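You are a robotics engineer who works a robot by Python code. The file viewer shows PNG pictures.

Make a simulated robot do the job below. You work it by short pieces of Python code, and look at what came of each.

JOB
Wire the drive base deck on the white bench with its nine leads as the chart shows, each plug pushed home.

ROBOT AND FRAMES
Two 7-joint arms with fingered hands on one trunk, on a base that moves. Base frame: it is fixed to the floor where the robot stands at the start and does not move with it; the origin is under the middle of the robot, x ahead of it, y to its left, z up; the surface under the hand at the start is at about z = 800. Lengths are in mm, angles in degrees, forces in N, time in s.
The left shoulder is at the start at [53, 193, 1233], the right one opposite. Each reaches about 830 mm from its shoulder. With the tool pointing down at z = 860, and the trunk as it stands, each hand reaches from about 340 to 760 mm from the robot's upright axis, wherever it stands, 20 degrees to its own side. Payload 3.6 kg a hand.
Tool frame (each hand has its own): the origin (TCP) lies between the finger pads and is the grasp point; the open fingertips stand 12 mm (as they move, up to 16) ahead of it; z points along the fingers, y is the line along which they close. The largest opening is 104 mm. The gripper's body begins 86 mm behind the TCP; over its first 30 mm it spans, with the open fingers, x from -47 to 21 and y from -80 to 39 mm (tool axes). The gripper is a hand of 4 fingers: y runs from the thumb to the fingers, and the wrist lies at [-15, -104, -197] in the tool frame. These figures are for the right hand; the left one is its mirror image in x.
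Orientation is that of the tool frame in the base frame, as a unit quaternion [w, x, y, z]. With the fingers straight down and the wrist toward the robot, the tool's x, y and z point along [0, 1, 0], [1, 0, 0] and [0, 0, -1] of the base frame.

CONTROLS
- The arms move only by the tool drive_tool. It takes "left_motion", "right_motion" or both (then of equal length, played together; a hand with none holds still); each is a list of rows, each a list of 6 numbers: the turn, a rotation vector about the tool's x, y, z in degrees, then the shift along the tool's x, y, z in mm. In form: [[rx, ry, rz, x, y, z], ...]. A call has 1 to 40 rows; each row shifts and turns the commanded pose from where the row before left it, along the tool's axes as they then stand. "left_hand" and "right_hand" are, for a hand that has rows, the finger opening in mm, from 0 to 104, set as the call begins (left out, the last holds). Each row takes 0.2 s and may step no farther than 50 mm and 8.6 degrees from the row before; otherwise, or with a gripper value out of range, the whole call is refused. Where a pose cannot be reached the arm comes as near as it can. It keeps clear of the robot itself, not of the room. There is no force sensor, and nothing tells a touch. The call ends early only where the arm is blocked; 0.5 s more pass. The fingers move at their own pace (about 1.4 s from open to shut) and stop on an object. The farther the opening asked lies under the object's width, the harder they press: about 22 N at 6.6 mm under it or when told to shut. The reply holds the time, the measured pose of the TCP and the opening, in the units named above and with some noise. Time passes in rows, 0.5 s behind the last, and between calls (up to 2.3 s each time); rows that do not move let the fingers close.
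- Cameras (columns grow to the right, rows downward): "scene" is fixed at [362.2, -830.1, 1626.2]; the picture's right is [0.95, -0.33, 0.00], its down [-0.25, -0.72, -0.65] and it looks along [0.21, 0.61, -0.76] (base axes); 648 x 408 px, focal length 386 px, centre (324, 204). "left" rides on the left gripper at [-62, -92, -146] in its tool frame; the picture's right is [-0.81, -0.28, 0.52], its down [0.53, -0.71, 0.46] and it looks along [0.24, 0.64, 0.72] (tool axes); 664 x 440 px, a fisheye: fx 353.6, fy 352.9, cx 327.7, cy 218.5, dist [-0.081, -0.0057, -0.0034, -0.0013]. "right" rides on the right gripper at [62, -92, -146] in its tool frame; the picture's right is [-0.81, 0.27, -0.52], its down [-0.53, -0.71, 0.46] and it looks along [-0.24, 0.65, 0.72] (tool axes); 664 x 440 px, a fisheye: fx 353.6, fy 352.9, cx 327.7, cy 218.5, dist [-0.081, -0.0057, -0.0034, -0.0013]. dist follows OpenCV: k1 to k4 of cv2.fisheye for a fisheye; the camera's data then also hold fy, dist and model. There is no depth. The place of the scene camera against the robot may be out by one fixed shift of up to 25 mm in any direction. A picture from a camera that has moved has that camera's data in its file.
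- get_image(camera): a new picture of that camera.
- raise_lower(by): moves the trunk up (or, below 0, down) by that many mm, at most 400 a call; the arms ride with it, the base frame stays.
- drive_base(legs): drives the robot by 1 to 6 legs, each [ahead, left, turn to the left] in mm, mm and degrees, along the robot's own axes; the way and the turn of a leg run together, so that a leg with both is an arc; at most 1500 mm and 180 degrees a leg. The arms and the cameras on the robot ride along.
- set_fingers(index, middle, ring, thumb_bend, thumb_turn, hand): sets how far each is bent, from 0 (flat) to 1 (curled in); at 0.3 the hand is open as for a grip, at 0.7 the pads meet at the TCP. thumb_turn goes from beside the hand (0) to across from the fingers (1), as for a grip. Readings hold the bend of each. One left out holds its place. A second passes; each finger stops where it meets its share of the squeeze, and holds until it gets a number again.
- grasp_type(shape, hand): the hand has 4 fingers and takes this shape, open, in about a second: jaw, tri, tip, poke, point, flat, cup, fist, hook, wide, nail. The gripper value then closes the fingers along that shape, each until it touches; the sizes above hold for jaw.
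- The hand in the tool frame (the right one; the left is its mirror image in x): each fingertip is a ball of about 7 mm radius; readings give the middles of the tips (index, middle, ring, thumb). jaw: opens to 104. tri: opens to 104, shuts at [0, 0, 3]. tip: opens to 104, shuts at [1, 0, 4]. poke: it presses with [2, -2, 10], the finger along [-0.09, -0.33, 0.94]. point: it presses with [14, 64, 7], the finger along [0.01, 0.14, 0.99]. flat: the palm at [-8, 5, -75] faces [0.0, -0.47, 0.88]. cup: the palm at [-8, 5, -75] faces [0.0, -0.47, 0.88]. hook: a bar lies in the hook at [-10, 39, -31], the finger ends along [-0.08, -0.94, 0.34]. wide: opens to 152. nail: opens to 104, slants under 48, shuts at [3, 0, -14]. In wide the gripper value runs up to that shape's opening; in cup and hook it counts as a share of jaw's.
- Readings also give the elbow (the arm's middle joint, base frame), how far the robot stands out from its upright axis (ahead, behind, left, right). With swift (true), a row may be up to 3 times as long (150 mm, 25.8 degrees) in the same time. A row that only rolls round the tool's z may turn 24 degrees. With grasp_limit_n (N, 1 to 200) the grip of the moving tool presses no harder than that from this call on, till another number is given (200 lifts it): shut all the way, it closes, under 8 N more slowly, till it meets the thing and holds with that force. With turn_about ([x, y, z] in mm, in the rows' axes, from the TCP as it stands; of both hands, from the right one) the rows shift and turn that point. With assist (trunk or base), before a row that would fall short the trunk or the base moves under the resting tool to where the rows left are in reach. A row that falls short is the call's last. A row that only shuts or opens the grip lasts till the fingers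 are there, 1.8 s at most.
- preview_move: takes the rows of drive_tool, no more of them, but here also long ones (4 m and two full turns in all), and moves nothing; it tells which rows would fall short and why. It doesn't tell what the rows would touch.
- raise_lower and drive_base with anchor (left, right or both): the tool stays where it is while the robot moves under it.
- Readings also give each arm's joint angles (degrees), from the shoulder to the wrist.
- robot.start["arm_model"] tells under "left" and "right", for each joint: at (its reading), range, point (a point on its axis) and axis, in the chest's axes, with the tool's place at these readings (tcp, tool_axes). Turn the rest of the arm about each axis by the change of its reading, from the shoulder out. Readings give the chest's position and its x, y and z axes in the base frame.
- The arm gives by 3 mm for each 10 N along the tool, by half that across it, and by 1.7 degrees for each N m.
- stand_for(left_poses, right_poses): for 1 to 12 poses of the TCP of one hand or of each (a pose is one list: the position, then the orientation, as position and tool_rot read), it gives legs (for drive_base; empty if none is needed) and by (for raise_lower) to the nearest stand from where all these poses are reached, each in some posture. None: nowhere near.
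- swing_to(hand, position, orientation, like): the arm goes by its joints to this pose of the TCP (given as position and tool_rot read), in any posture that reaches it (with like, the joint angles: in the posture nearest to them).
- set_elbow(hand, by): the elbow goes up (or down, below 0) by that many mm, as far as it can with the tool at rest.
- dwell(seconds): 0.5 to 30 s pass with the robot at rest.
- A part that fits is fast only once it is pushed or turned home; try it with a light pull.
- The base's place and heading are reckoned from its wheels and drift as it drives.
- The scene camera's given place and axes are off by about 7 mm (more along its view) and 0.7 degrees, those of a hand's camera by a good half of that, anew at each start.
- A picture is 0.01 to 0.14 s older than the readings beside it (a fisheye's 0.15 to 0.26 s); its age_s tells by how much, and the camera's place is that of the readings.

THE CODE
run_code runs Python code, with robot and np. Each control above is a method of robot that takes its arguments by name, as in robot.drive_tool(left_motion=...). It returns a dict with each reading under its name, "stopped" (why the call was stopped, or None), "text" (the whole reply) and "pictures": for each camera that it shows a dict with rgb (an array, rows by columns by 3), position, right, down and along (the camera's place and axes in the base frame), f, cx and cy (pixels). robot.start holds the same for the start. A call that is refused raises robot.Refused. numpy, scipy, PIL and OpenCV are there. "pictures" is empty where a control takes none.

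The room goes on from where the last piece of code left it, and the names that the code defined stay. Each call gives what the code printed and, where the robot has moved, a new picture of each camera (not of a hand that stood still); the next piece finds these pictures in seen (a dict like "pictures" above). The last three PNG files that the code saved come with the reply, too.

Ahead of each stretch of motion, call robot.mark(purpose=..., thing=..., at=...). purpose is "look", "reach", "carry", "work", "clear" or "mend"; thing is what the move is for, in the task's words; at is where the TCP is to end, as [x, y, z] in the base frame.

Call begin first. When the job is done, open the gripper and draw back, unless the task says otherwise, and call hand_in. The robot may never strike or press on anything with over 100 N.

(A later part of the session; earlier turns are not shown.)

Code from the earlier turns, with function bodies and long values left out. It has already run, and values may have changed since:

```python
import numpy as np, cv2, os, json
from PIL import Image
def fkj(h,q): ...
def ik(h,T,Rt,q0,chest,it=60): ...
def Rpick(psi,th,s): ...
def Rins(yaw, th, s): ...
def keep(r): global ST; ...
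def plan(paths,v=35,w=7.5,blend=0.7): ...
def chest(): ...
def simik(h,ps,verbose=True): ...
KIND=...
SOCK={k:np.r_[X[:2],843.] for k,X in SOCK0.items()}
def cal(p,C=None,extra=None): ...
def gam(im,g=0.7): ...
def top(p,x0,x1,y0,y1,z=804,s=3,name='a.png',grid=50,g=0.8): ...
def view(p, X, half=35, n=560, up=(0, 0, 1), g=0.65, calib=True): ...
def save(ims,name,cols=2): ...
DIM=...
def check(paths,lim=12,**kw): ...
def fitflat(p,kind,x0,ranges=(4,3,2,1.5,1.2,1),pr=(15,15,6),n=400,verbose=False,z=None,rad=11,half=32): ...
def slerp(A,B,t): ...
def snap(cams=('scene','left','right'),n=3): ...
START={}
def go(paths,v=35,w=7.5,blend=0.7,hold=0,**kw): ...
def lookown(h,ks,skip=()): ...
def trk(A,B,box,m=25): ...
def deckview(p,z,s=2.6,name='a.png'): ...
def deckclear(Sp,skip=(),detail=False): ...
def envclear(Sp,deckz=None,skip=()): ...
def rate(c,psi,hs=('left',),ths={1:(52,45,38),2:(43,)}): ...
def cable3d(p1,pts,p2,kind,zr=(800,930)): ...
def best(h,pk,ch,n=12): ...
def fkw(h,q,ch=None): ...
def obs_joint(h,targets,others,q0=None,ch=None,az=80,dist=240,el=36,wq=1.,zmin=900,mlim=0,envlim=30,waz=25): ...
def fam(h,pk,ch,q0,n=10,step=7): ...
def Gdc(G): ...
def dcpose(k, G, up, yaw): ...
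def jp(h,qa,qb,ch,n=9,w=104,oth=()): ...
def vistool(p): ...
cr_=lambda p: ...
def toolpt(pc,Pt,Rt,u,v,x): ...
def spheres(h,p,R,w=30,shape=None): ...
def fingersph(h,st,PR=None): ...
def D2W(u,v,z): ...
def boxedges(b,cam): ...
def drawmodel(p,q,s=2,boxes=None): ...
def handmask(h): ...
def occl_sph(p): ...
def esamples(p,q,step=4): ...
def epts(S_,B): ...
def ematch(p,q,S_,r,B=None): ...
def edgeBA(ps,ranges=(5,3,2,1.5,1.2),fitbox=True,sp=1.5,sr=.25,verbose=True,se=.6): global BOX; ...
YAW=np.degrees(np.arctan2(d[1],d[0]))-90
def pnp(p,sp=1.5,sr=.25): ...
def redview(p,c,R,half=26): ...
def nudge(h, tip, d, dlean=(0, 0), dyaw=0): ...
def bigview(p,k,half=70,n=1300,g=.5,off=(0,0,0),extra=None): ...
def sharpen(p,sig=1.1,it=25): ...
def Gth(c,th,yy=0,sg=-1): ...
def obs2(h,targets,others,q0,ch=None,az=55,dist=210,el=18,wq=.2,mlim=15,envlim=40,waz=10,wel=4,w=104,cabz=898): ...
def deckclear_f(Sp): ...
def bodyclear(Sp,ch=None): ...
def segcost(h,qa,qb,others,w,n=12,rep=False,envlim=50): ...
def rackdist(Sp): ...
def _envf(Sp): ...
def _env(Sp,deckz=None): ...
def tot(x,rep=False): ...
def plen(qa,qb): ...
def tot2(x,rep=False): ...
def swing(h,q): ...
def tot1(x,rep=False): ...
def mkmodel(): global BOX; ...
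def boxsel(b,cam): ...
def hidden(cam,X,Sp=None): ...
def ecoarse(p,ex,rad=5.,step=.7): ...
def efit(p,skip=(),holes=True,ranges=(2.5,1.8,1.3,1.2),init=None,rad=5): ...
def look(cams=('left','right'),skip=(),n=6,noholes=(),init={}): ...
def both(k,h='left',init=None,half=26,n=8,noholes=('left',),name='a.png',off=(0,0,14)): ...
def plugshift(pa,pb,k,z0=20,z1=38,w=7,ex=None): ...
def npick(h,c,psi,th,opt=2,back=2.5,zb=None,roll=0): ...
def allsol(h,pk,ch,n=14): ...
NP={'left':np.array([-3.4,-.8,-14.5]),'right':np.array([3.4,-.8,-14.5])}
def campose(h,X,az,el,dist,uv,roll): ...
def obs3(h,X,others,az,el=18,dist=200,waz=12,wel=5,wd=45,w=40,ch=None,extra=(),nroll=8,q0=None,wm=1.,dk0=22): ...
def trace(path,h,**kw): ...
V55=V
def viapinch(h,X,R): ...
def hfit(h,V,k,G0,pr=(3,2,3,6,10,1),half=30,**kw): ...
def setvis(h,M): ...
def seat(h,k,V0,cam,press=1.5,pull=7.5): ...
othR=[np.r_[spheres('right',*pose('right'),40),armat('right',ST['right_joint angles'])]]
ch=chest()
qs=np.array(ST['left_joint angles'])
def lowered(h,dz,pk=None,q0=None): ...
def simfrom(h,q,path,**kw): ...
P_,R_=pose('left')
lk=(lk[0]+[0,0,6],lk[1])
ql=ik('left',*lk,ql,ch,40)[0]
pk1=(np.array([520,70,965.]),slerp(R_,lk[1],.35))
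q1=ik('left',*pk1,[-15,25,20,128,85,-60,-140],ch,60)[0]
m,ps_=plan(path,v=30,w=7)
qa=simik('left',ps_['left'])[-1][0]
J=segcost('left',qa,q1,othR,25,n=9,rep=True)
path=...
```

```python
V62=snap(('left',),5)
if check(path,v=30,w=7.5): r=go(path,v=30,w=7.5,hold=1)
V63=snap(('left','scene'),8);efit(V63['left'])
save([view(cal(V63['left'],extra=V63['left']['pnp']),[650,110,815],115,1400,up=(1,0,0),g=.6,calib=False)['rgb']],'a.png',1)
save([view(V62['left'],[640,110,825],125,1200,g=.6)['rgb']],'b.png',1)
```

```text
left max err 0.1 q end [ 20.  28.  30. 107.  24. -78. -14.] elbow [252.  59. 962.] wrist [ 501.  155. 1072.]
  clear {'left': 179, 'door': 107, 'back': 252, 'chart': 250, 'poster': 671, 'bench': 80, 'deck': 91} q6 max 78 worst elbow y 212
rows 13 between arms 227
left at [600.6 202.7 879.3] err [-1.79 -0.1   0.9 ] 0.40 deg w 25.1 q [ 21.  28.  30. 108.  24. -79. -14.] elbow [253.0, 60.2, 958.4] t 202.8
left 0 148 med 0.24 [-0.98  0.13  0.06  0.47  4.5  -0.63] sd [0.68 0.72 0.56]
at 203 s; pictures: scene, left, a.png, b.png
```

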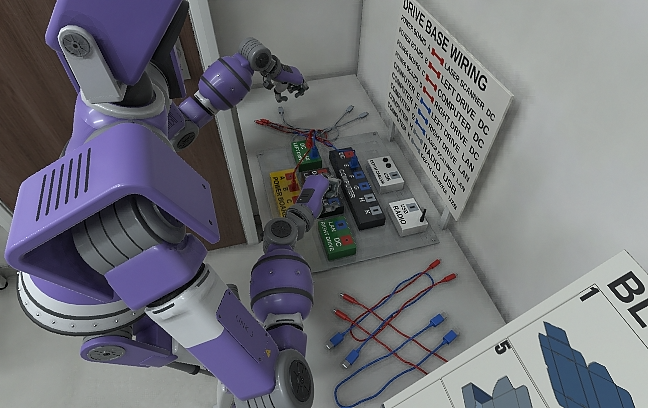

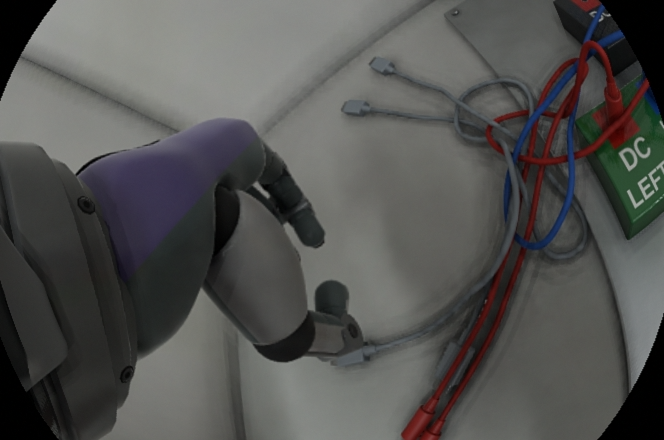

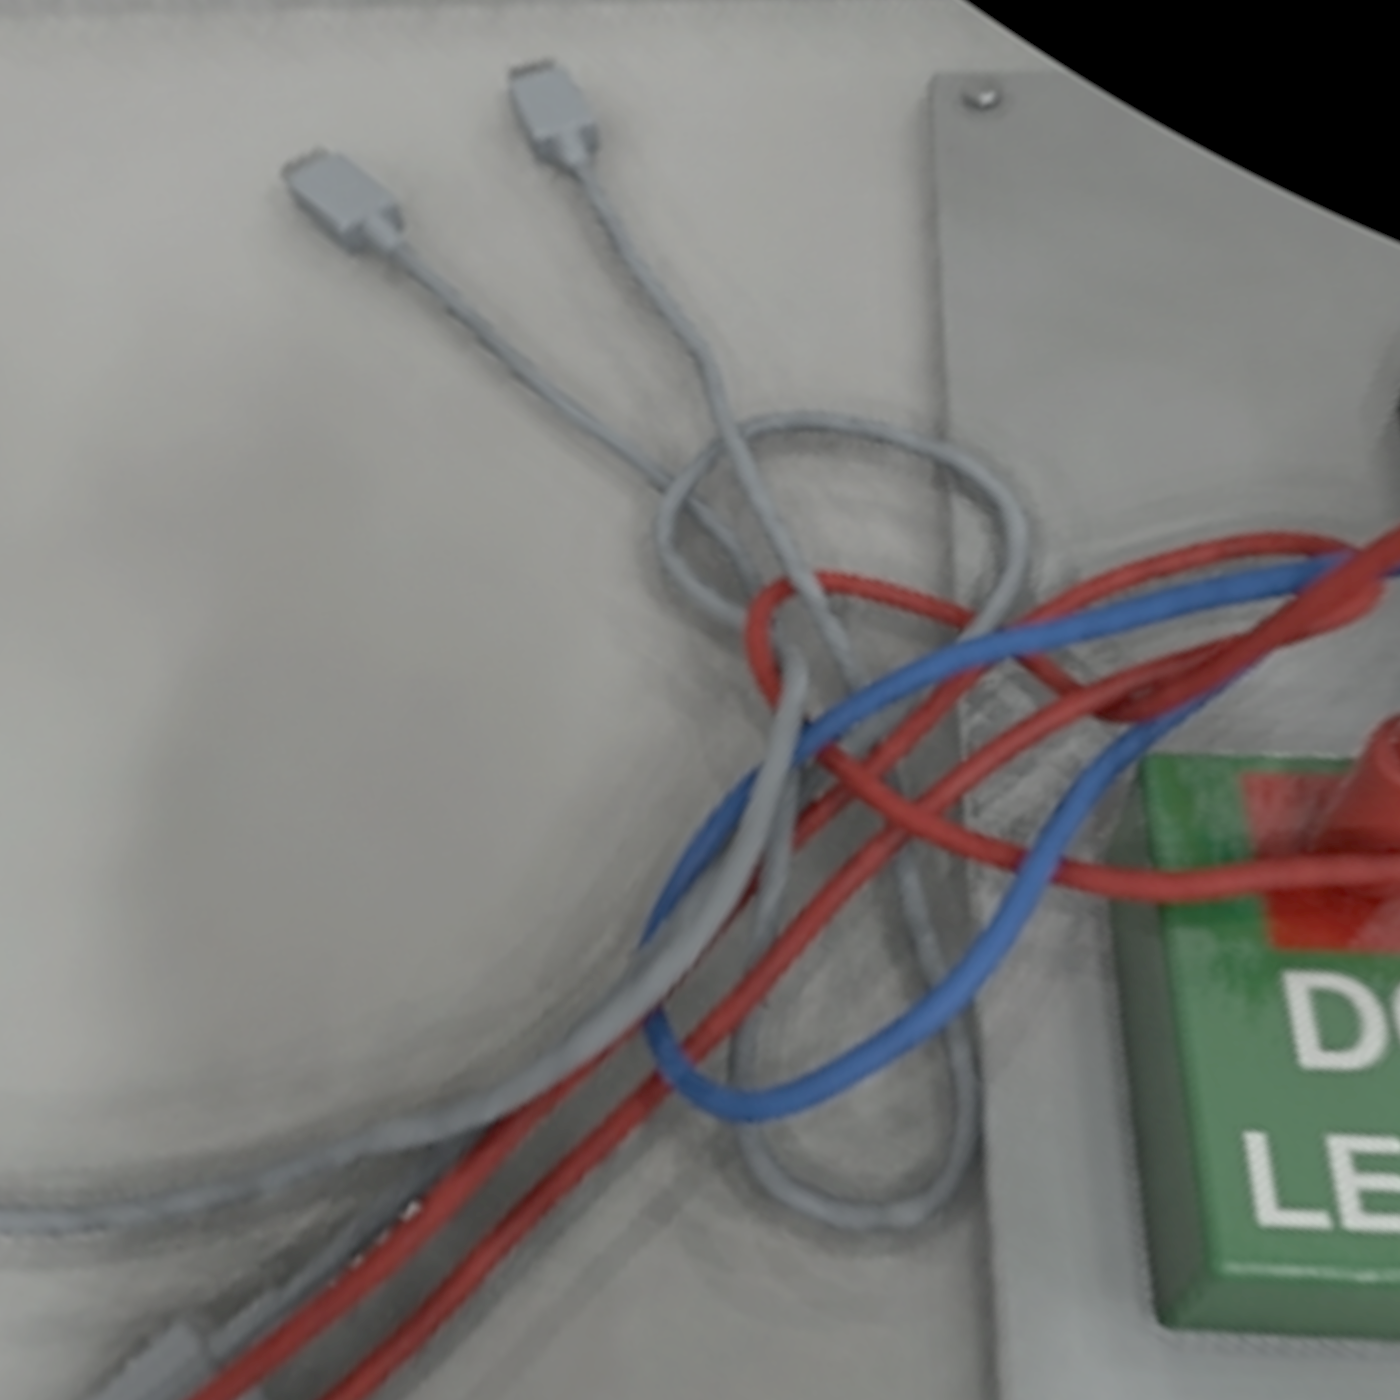

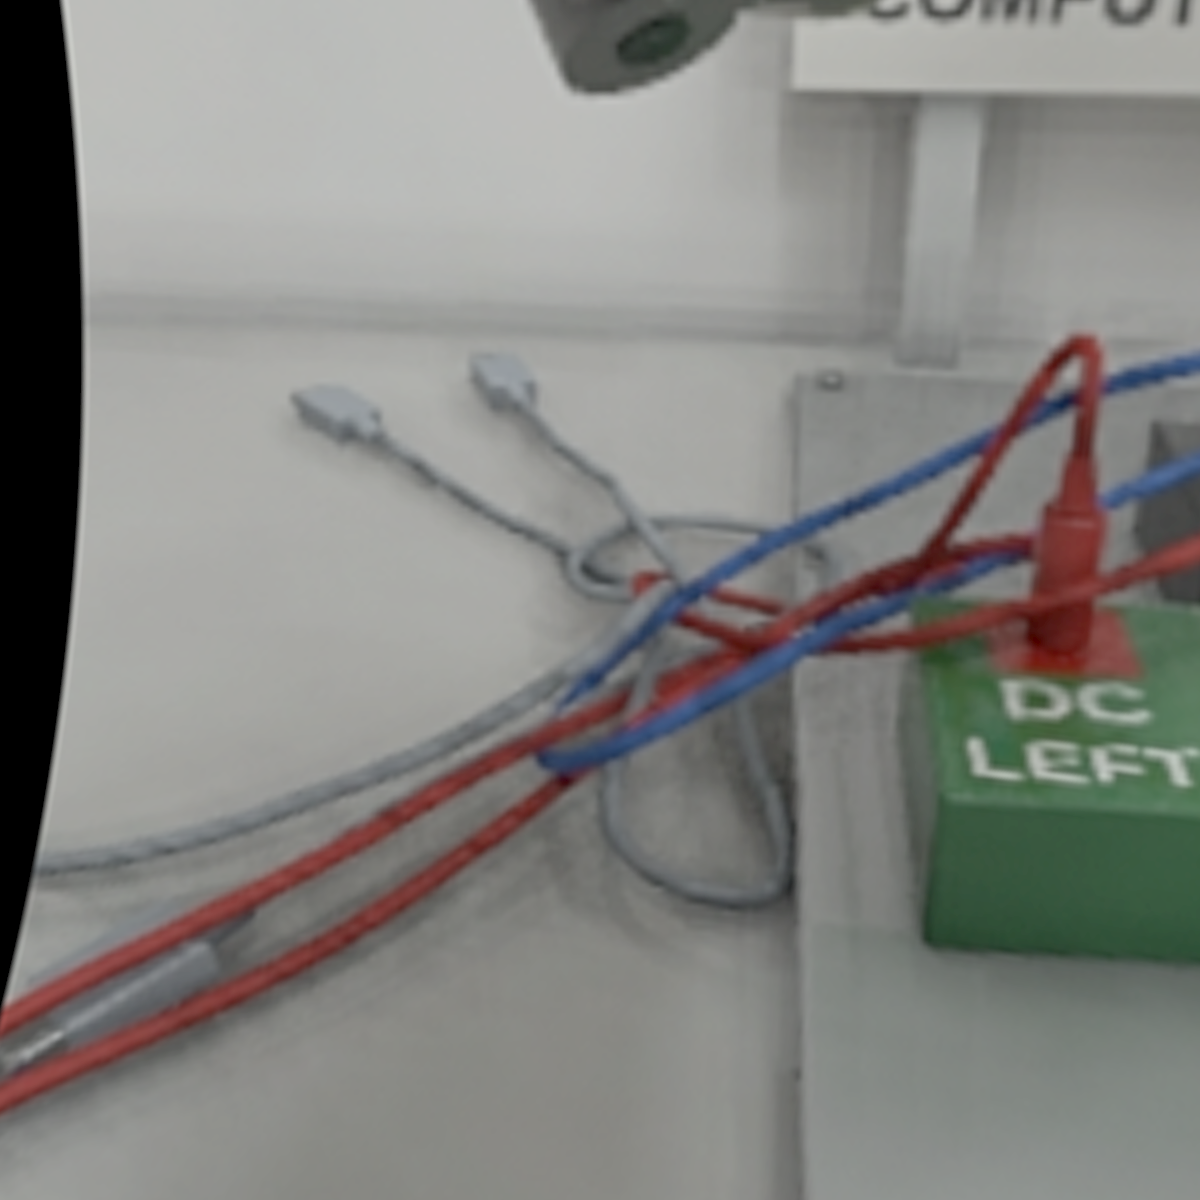

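```python
p=V63['left'];p['pnp']=np.zeros(6);p['efit']=False;p['obs']={}
top(p,470,700,60,330,z=806,s=5,name='a.png',g=.6)
top(V55['left'],470,640,130,270,z=806,s=6,name='b.png',g=.6)
top(sharpen(V63['scene'],.7,10),460,860,20,340,z=806,s=3,name='c.png',g=.7)
```

```text
at 203 s; pictures: a.png, b.png, c.png
```

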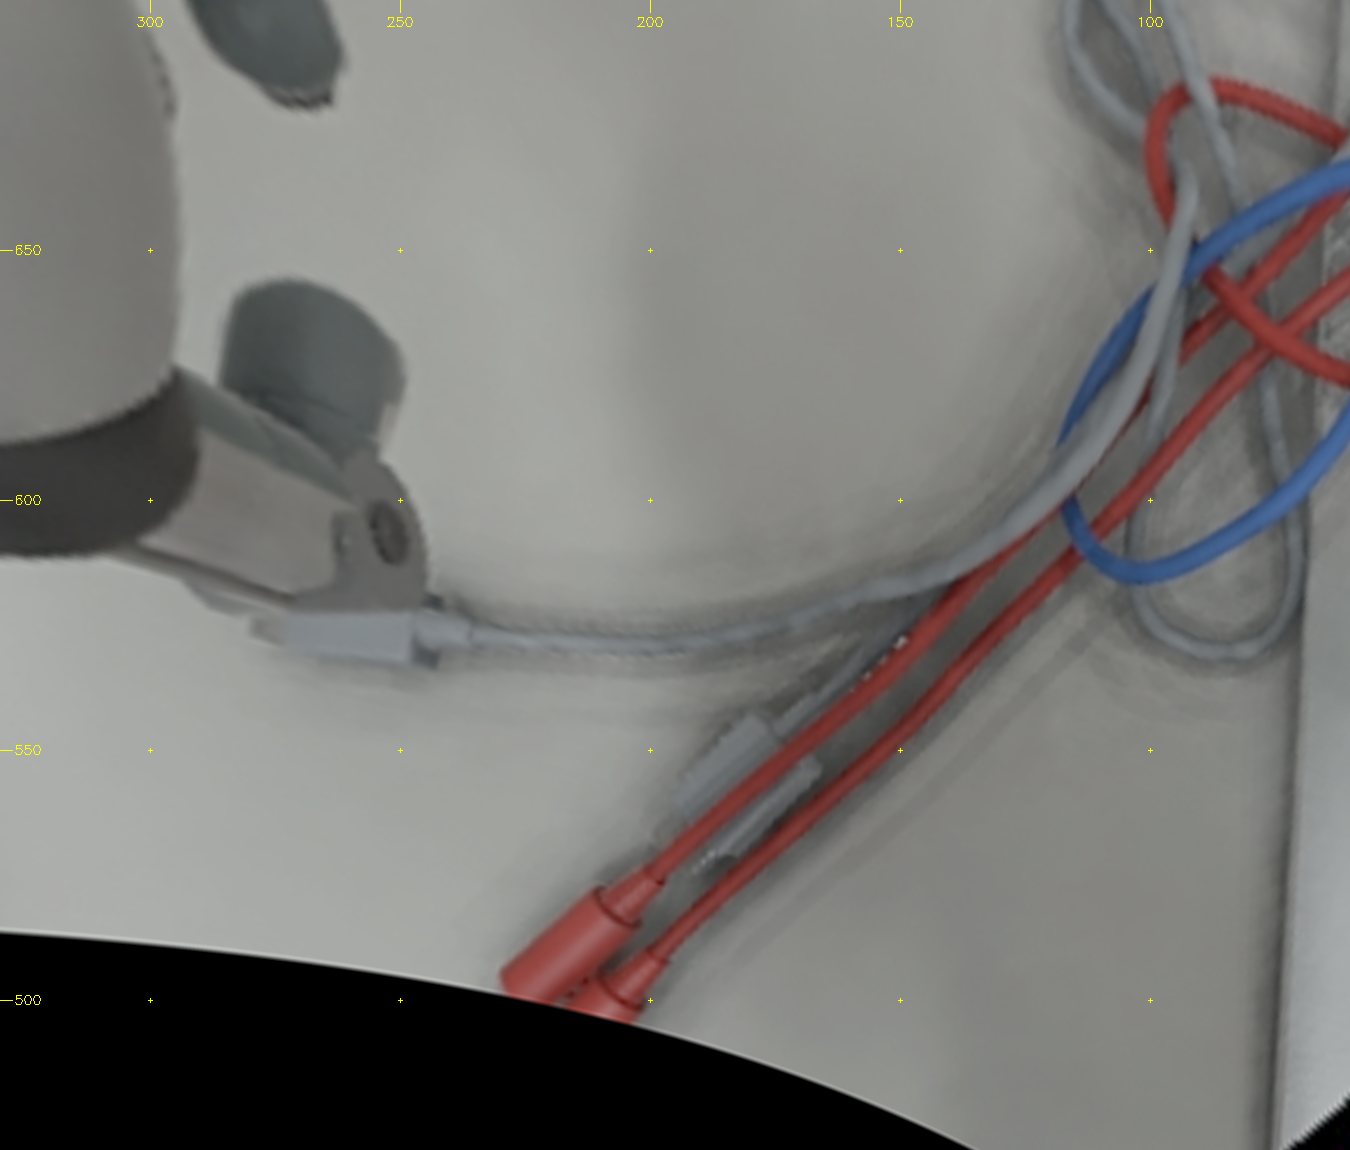

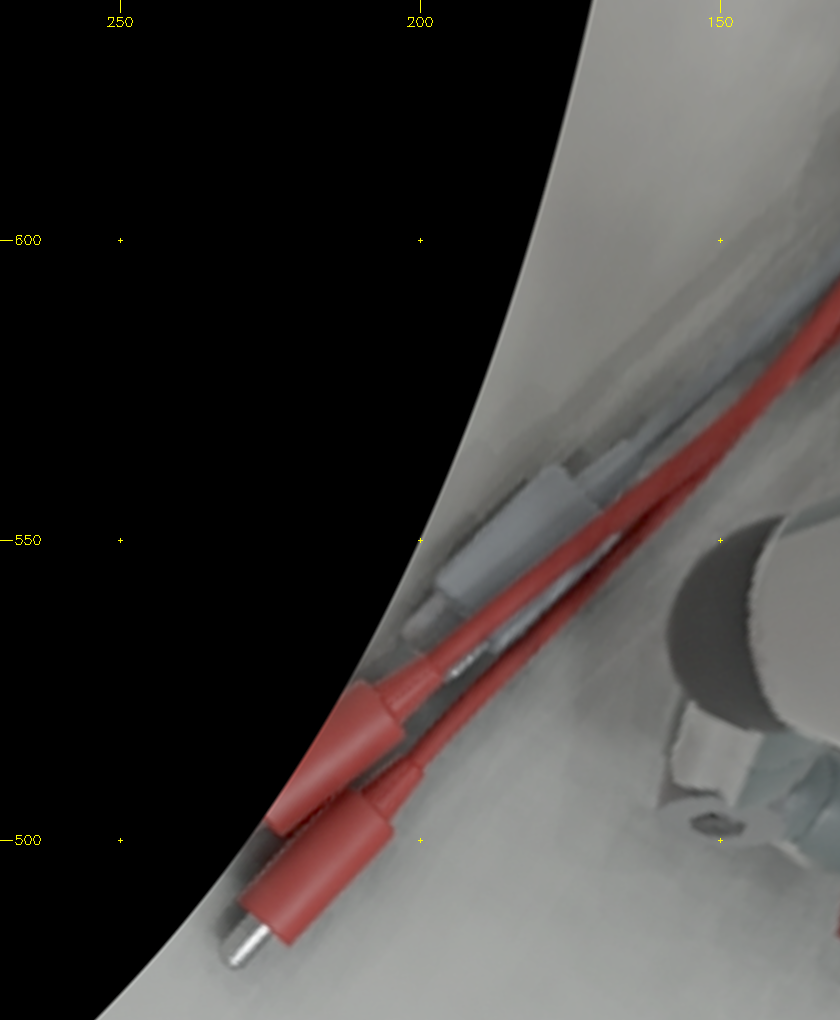

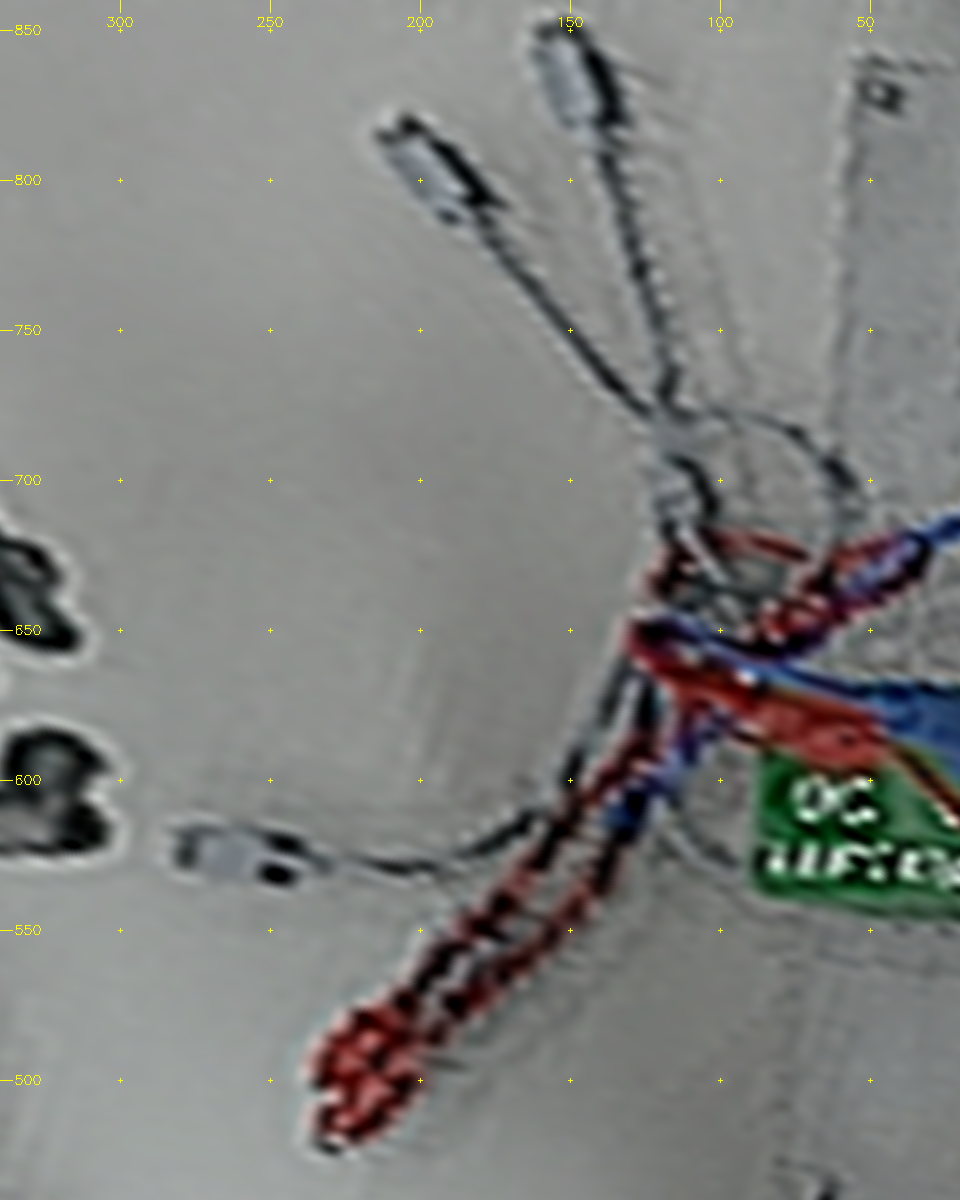

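```python
V=snap(n=8);V64=V
Image.fromarray(gam(V['scene']['rgb'],.8)).resize((1296,816),Image.LANCZOS).save('a.png')
Image.fromarray(gam(V['left']['rgb'],.7)).resize((1328,880),Image.LANCZOS).save('b.png')
top(V['scene'],410,890,-150,400,s=2.5,name='c.png')
```

```text
at 203 s; pictures: a.png, b.png, c.png
```

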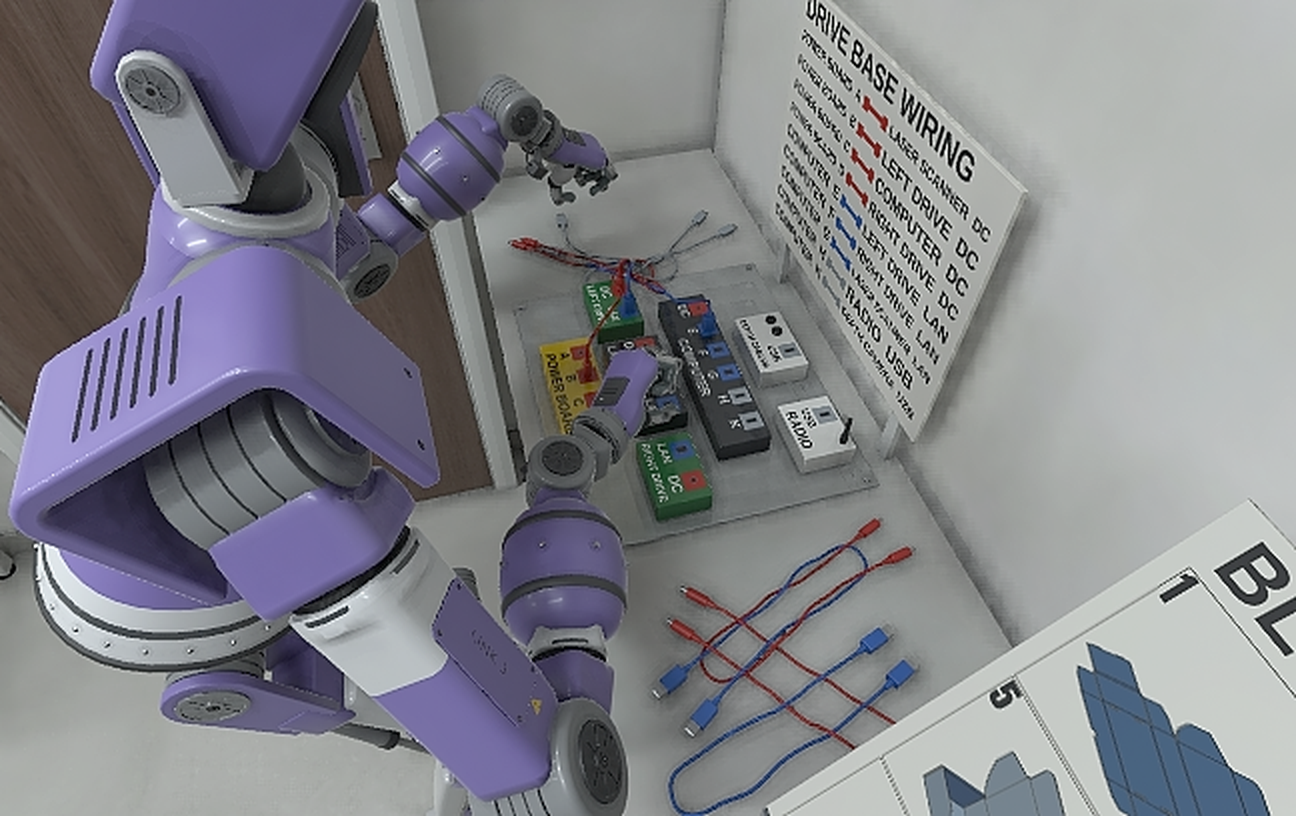

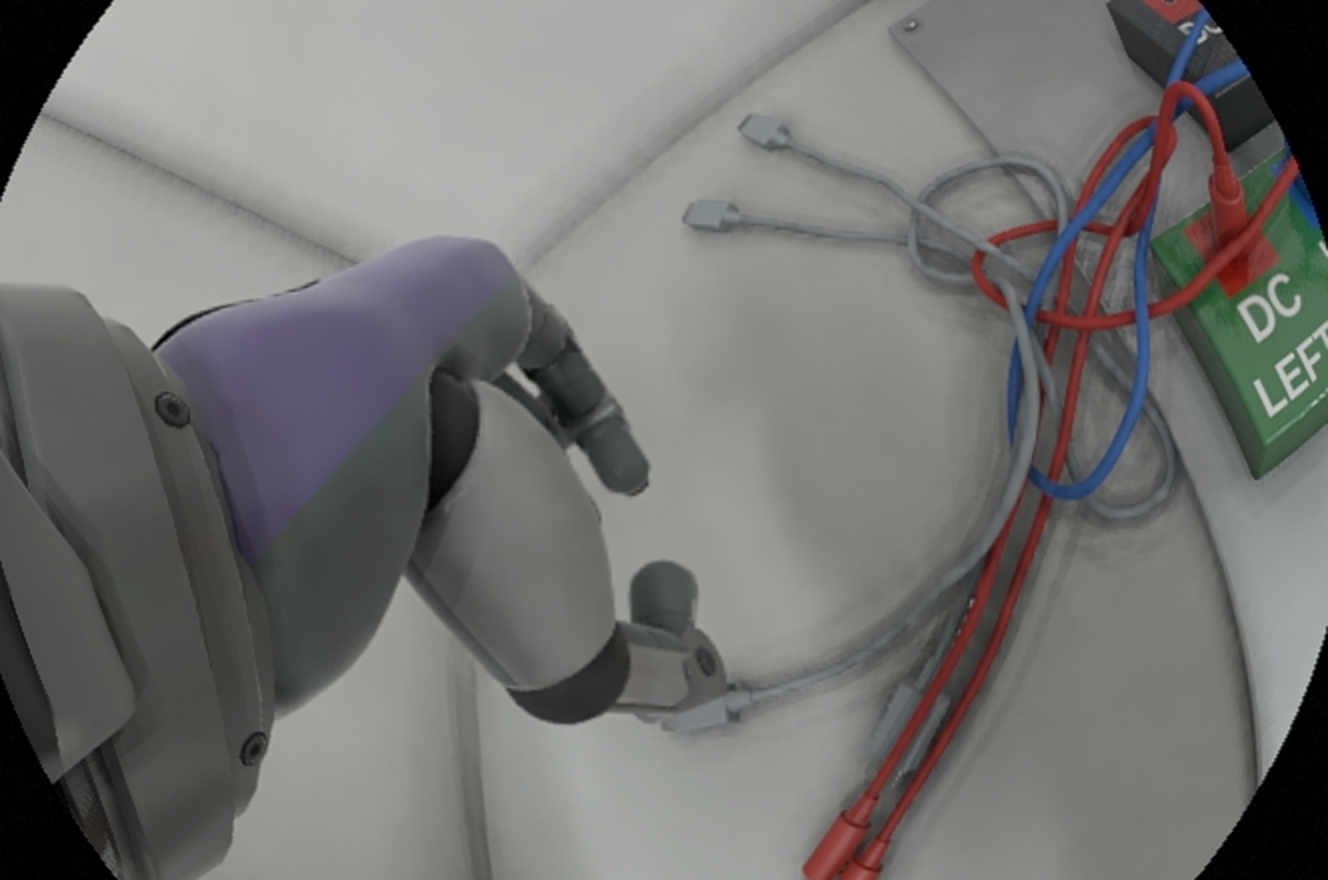

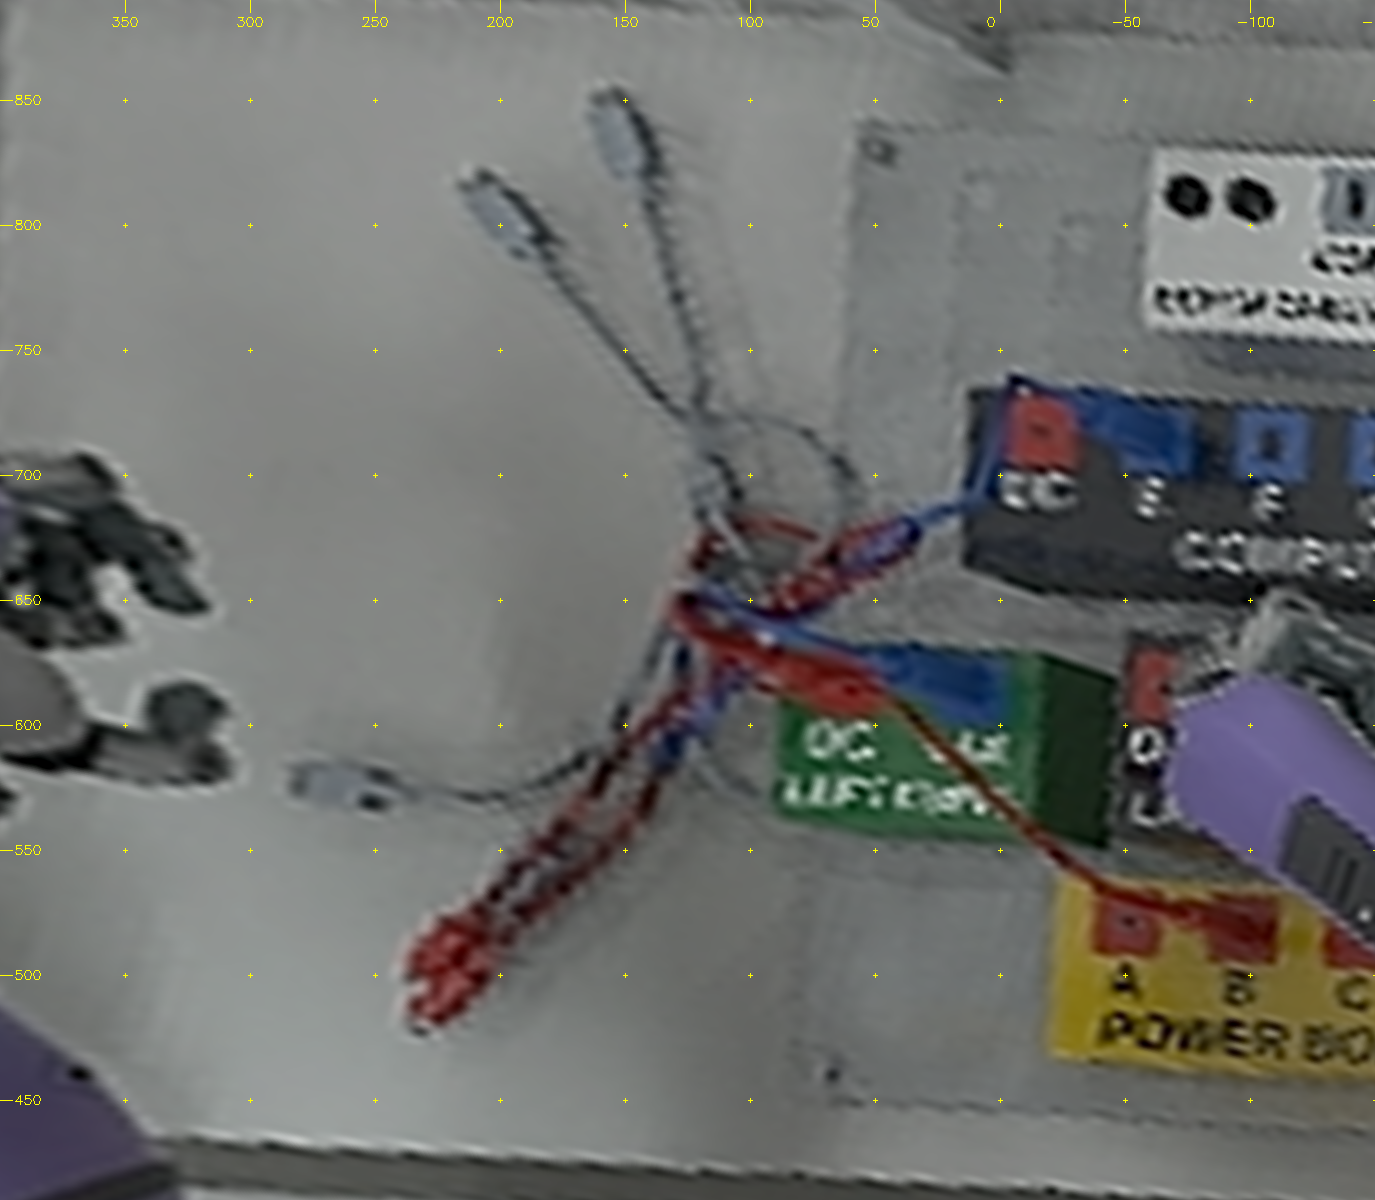

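```python
V=snap(('left',),n=16);V65=V
p=V['left'];ps=sharpen(p,.8,8)
v=view(ps,[660,95,815],95,1400,g=.6);save([v],'a.png',1)
v=view(ps,[540,190,808],80,1000,g=.6);save([v],'b.png',1)
print(p['position'])
```

```text
[ 522.91   94.73 1006.48]
at 203 s; pictures: a.png, b.png
```

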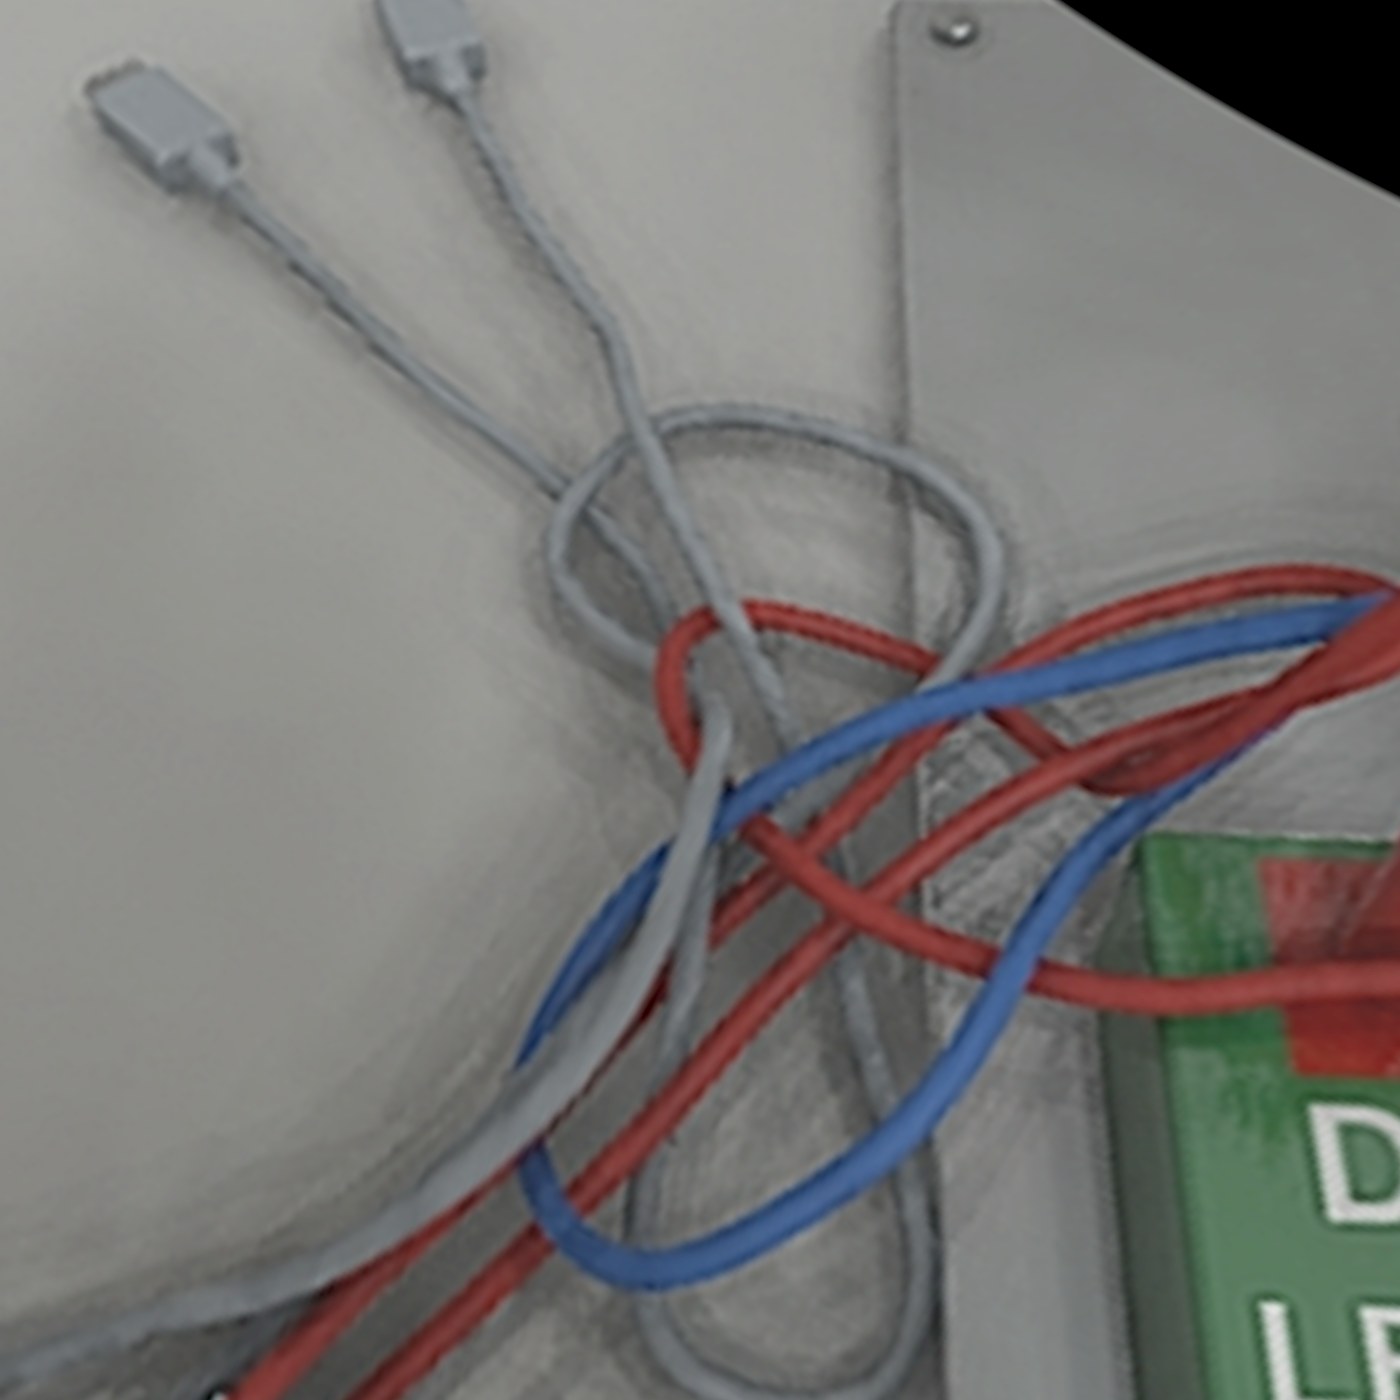

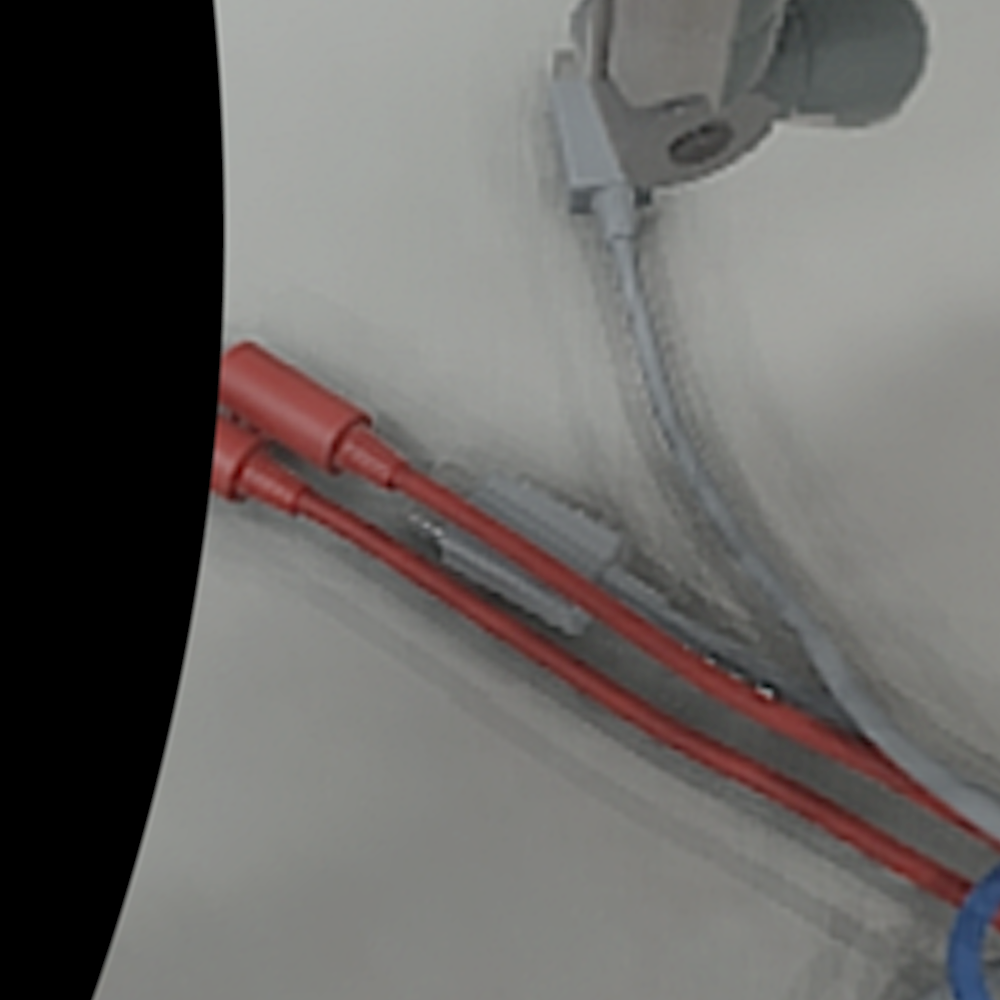

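```python
ch=chest();print(ch[0],NP,DIM)
def nins(k,h,th,up,opt=1,yaw=None,back=2.):
    s=(1 if h=='right' else -1)*(1 if opt==1 else -1);R=Rins(YAW if yaw is None else yaw,th,s);D=DIM[KIND[k]]
    return SOCK[k]+[0,0,D['L']/2+back+up]-R@NP[h],R
for k in('K','H','DEP','RAD'):
    for th in(45,52):
        pk=nins(k,'left',th,0);Sp=spheres('left',*pk,16);print(k,th,pk[0].round(),envclear(Sp[2:]),allsol('left',pk,ch))
pk=npick('left',[575,262,0],92,48,1);print('pick',envclear(spheres('left',*pk,26)[2:]),allsol('left',pk,ch))
```

```text
[ 214.3 -294.7 1235.7] {'left': array([ -3.4,  -0.8, -14.5]), 'right': array([  3.4,  -0.8, -14.5])} {'LAN': {'L': 25, 'W': 15, 'T': 11.6, 'l': 12, 'w': 11.7, 't': 8, 'r0': 3.9, 'r1': 2.4, 'rl': 10}, 'USB': {'L': 24, 'W': 16, 'T': 8, 'l': 10, 'w': 12, 't': 4.5, 'r0': 4, 'r1': 2.8, 'rl': 10}, 'DC': {'L': 25, 'W': 11.4, 'T': 11.4, 'l': 9.2, 'w': 5.2, 't': 5.2, 'r0': 4, 'r1': 2.8, 'rl': 10}}
K 45 [ 689. -280.  841.] {'left': 484, 'door': 433, 'back': 143, 'chart': 104, 'poster': 457, 'bench': 36, 'deck': 1} m48 [61, 41, -69, 96, 41, -24, 71] e[402, 82, 1039] c47 | m32 [42, 29, -38, 96, -132, 40, -137] e[351, 34, 972] c21
K 52 [ 689. -278.  840.] {'left': 499, 'door': 447, 'back': 143, 'chart': 103, 'poster': 456, 'bench': 40, 'deck': 2} m45 [79, 42, -91, 99, 26, -26, 96] e[443, 86, 1090] c67 | m6 [113, 29, -141, 99, 157, 25, -1] e[518, 29, 1209] c103
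H 45 [ 691. -236.  841.] {'left': 440, 'door': 393, 'back': 143, 'chart': 103, 'poster': 500, 'bench': 36, 'deck': 1} m48 [52, 43, -54, 96, 58, -28, 48] e[370, 92, 1024] c43 | m21 [101, 43, -126, 96, 139, 14, 4] e[471, 93, 1166] c66
H 52 [ 691. -234.  840.] {'left': 455, 'door': 407, 'back': 143, 'chart': 103, 'poster': 500, 'bench': 40, 'deck': 2} m45 [44, 35, -39, 99, 47, -43, 44] e[352, 62, 989] c50 | m22 [73, 48, -83, 99, -142, 24, -99] e[417, 109, 1087] c65
DEP 45 [ 790. -180.  841.] {'left': 379, 'door': 392, 'back': 47, 'chart': 8, 'poster': 556, 'bench': 36, 'deck': 1} m55 [73, 39, -71, 66, 109, -24, 6] e[442, 72, 1072] c38 | m30 [97, 38, -117, 66, 13, 13, 129] e[484, 68, 1145] c69
DEP 52 [ 790. -179.  840.] {'left': 394, 'door': 404, 'back': 47, 'chart': 8, 'poster': 556, 'bench': 40, 'deck': 2} m59 [66, 36, -56, 71, 79, -33, 21] e[430, 63, 1048] c40 | m15 [78, 40, -79, 71, -87, 22, -157] e[450, 77, 1089] c56
RAD 45 [ 783. -300.  841.] {'left': 499, 'door': 490, 'back': 48, 'chart': 10, 'poster': 436, 'bench': 36, 'deck': 2} m51 [86, 29, -96, 71, 73, -9, 59] e[490, 24, 1099] c58 | m29 [65, 25, -58, 70, -114, 29, -143] e[446, 6, 1025] c34
RAD 52 [ 783. -299.  840.] {'left': 514, 'door': 503, 'back': 48, 'chart': 10, 'poster': 436, 'bench': 40, 'deck': 2} m42 [59, 19, -44, 73, 49, -42, 37] e[433, -20, 1001] c41 | m41 [78, 28, -79, 73, -123, 25, -121] e[475, 20, 1069] c62
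pick {'left': 140, 'door': 121, 'back': 281, 'chart': 290, 'poster': 814, 'bench': -1, 'deck': 73} m47 [6, 61, -12, 97, -10, -53, 34] e[218, 169, 1071] c53
at 203 s; pictures: none, as the robot has not moved
```

```python
p=V65['left']
x,im,Pg=fitflat(p,'USB',[575,262,92],n=500,rad=0);print(x);save([im],'a.png',1)
pk=npick('left',[575,262,0],92,48,1);hv=(pk[0]+[0,0,28],pk[1])
path={'left':[hv]};trace(path,'left');print(check(path))
m,ps_=plan(path);q1=simik('left',ps_['left'],False)[-1][0]
START['left']=pk
def gp(X,psi,th): return viapinch('left',X,Rpick(psi,th,-1))
for wp in ([gp([550,280,850],110,48),gp([430,250,870],145,45),gp([280,200,880],160,40),gp([100,170,890],170,35)],
           [gp([550,280,850],110,48),gp([430,240,870],140,45),gp([280,180,900],150,40),gp([100,130,930],155,40),gp([-20,100,930],160,40)]):
    simfrom('left',q1,{'left':wp});print([min(_envf(spheres('left',*w_,16)).items(),key=lambda t:t[1]) for w_ in wp])
START.pop('left');print({k:v for k,v in ST.items() if 'stand' in k or 'out' in k})
```

```text
[576.43 259.45  82.39]
    [ 21.  28.  30. 107.  24. -78. -14.] 0.0 [253.  58. 960.]
    [ 20.  28.  30. 107.  23. -78. -15.] 0.0 [251.  58. 960.]
    [ 18.  28.  29. 108.  19. -74. -16.] 0.0 [241.  58. 959.]
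    [ 16.  28.  27. 107.  14. -69. -18.] 0.0 [229.  57. 958.]
    [ 13.  28.  26. 106.   8. -63. -19.] 0.0 [218.  54. 957.]
    [ 11.  27.  24. 105.   1. -57. -20.] 0.0 [208.  50. 955.]
    [ 10.  26.  24. 102.  -5. -52. -20.] 0.0 [202.  45. 954.]
    [ 10.  26.  23. 102.  -6. -51. -20.] 0.1 [201.  45. 953.]
    [ 10.  26.  23. 102.  -6. -51. -20.] 0.1 [201.  45. 953.]
left max err 0.1 q end [ 10.  26.  23. 102.  -6. -51. -20.] elbow [201.  45. 953.] wrist [476. 132. 973.]
  clear {'left': 140, 'door': 114, 'back': 253, 'chart': 253, 'poster': 671, 'bench': 27, 'deck': 81} q6 max 78 worst elbow y 211
rows 7 between arms 266
True
    [ 10.  24.  23.  97.  -9. -46. -19.] 0.0 [203.  35. 948.]
    [ 15.  20.  27. 101. -18. -60. -14.] 0.0 [226.  17. 938.]
    [ 17.  12.  31. 110. -32. -77.  -6.] 0.0 [231. -24. 925.]
    [ 14.   5.  37. 119. -40. -88.  -1.] 0.0 [215. -58. 919.]
    [  4.  -4.  45. 133. -37. -91.   2.] 0.0 [ 157. -104.  924.]
    [ -8. -14.  57. 142. -25. -87.   5.] 0.1 [  92. -152.  953.]
    [-23. -21.  67. 142.  -8. -78.  12.] 8.0 [  28. -188. 1008.]
    [-25. -21.  67. 142.  -7. -77.  14.] 7.4 [  20. -188. 1016.]
arm env 67
[('bench', 40.3332320179627), ('door', 49.49555041316242), ('door', 67.94560296634548), ('door', 86.45214078243079)]
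    [ 10.  24.  23.  97.  -9. -46. -19.] 0.0 [203.  35. 948.]
    [ 16.  18.  28. 104. -22. -66. -12.] 0.0 [230.   6. 934.]
    [ 13.   6.  35. 120. -37. -85.  -3.] 0.0 [207. -55. 920.]
    [ -3.  -7.  44. 141. -31. -89.  -3.] 0.0 [ 122. -117.  936.]
    [-18. -21.  52. 142. -30. -72.   6.] 53.6 [  52. -192.  989.]
    [-64. -21.  42. 142. -16. -54.  41.] 41.4 [ -63. -194. 1187.]
    [-64. -21.  46. 142.  -9. -64.  37.] 51.6 [ -63. -193. 1188.]
arm env 67
[('bench', 40.3332320179627), ('door', 60.9234395432306), ('door', 81.39680741177405), ('door', 123.85478315188612), ('door', 191.8564997993639)]
{"left joints allow a turn about the tool's z of": [180.0, -220.0], 'stands out': [484.0, 260.0, 536.0, 415.0]}
at 203 s; pictures: scene, a.png
```

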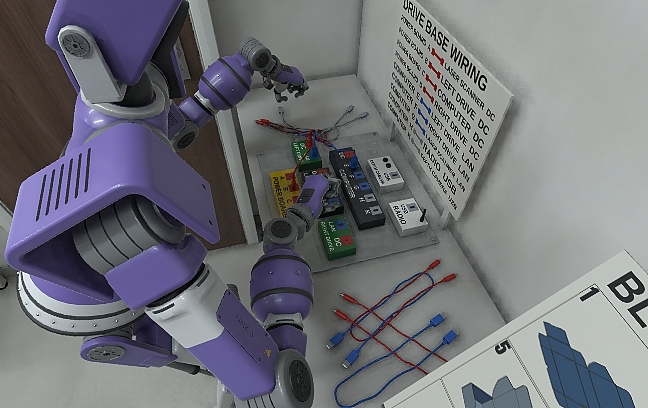

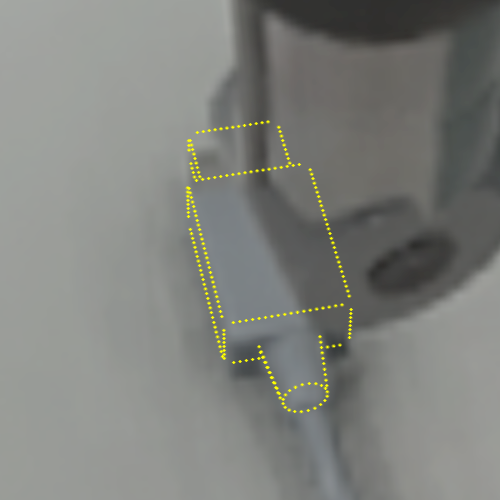

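```python
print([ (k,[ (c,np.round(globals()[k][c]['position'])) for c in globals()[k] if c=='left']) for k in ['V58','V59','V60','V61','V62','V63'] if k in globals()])
Vs=snap(('scene',),n=24)
ims=[top(sharpen(V65['left'],.8,6),620,780,10,170,z=804,s=4.5,name=None,grid=20,g=.7)]
s_=sharpen(Vs['scene'],.7,6);im=top(s_,620,780,10,170,z=804,s=4.5,name=None,grid=20,g=1.);ims.append(np.clip((im.astype(float)-60)*2.2,0,255).astype(np.uint8))
save(ims,'a.png',2)
```

```text
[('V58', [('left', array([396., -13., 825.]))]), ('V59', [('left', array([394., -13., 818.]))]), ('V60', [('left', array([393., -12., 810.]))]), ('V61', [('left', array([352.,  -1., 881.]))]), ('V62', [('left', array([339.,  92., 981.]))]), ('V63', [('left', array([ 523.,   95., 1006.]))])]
at 203 s; pictures: a.png
```

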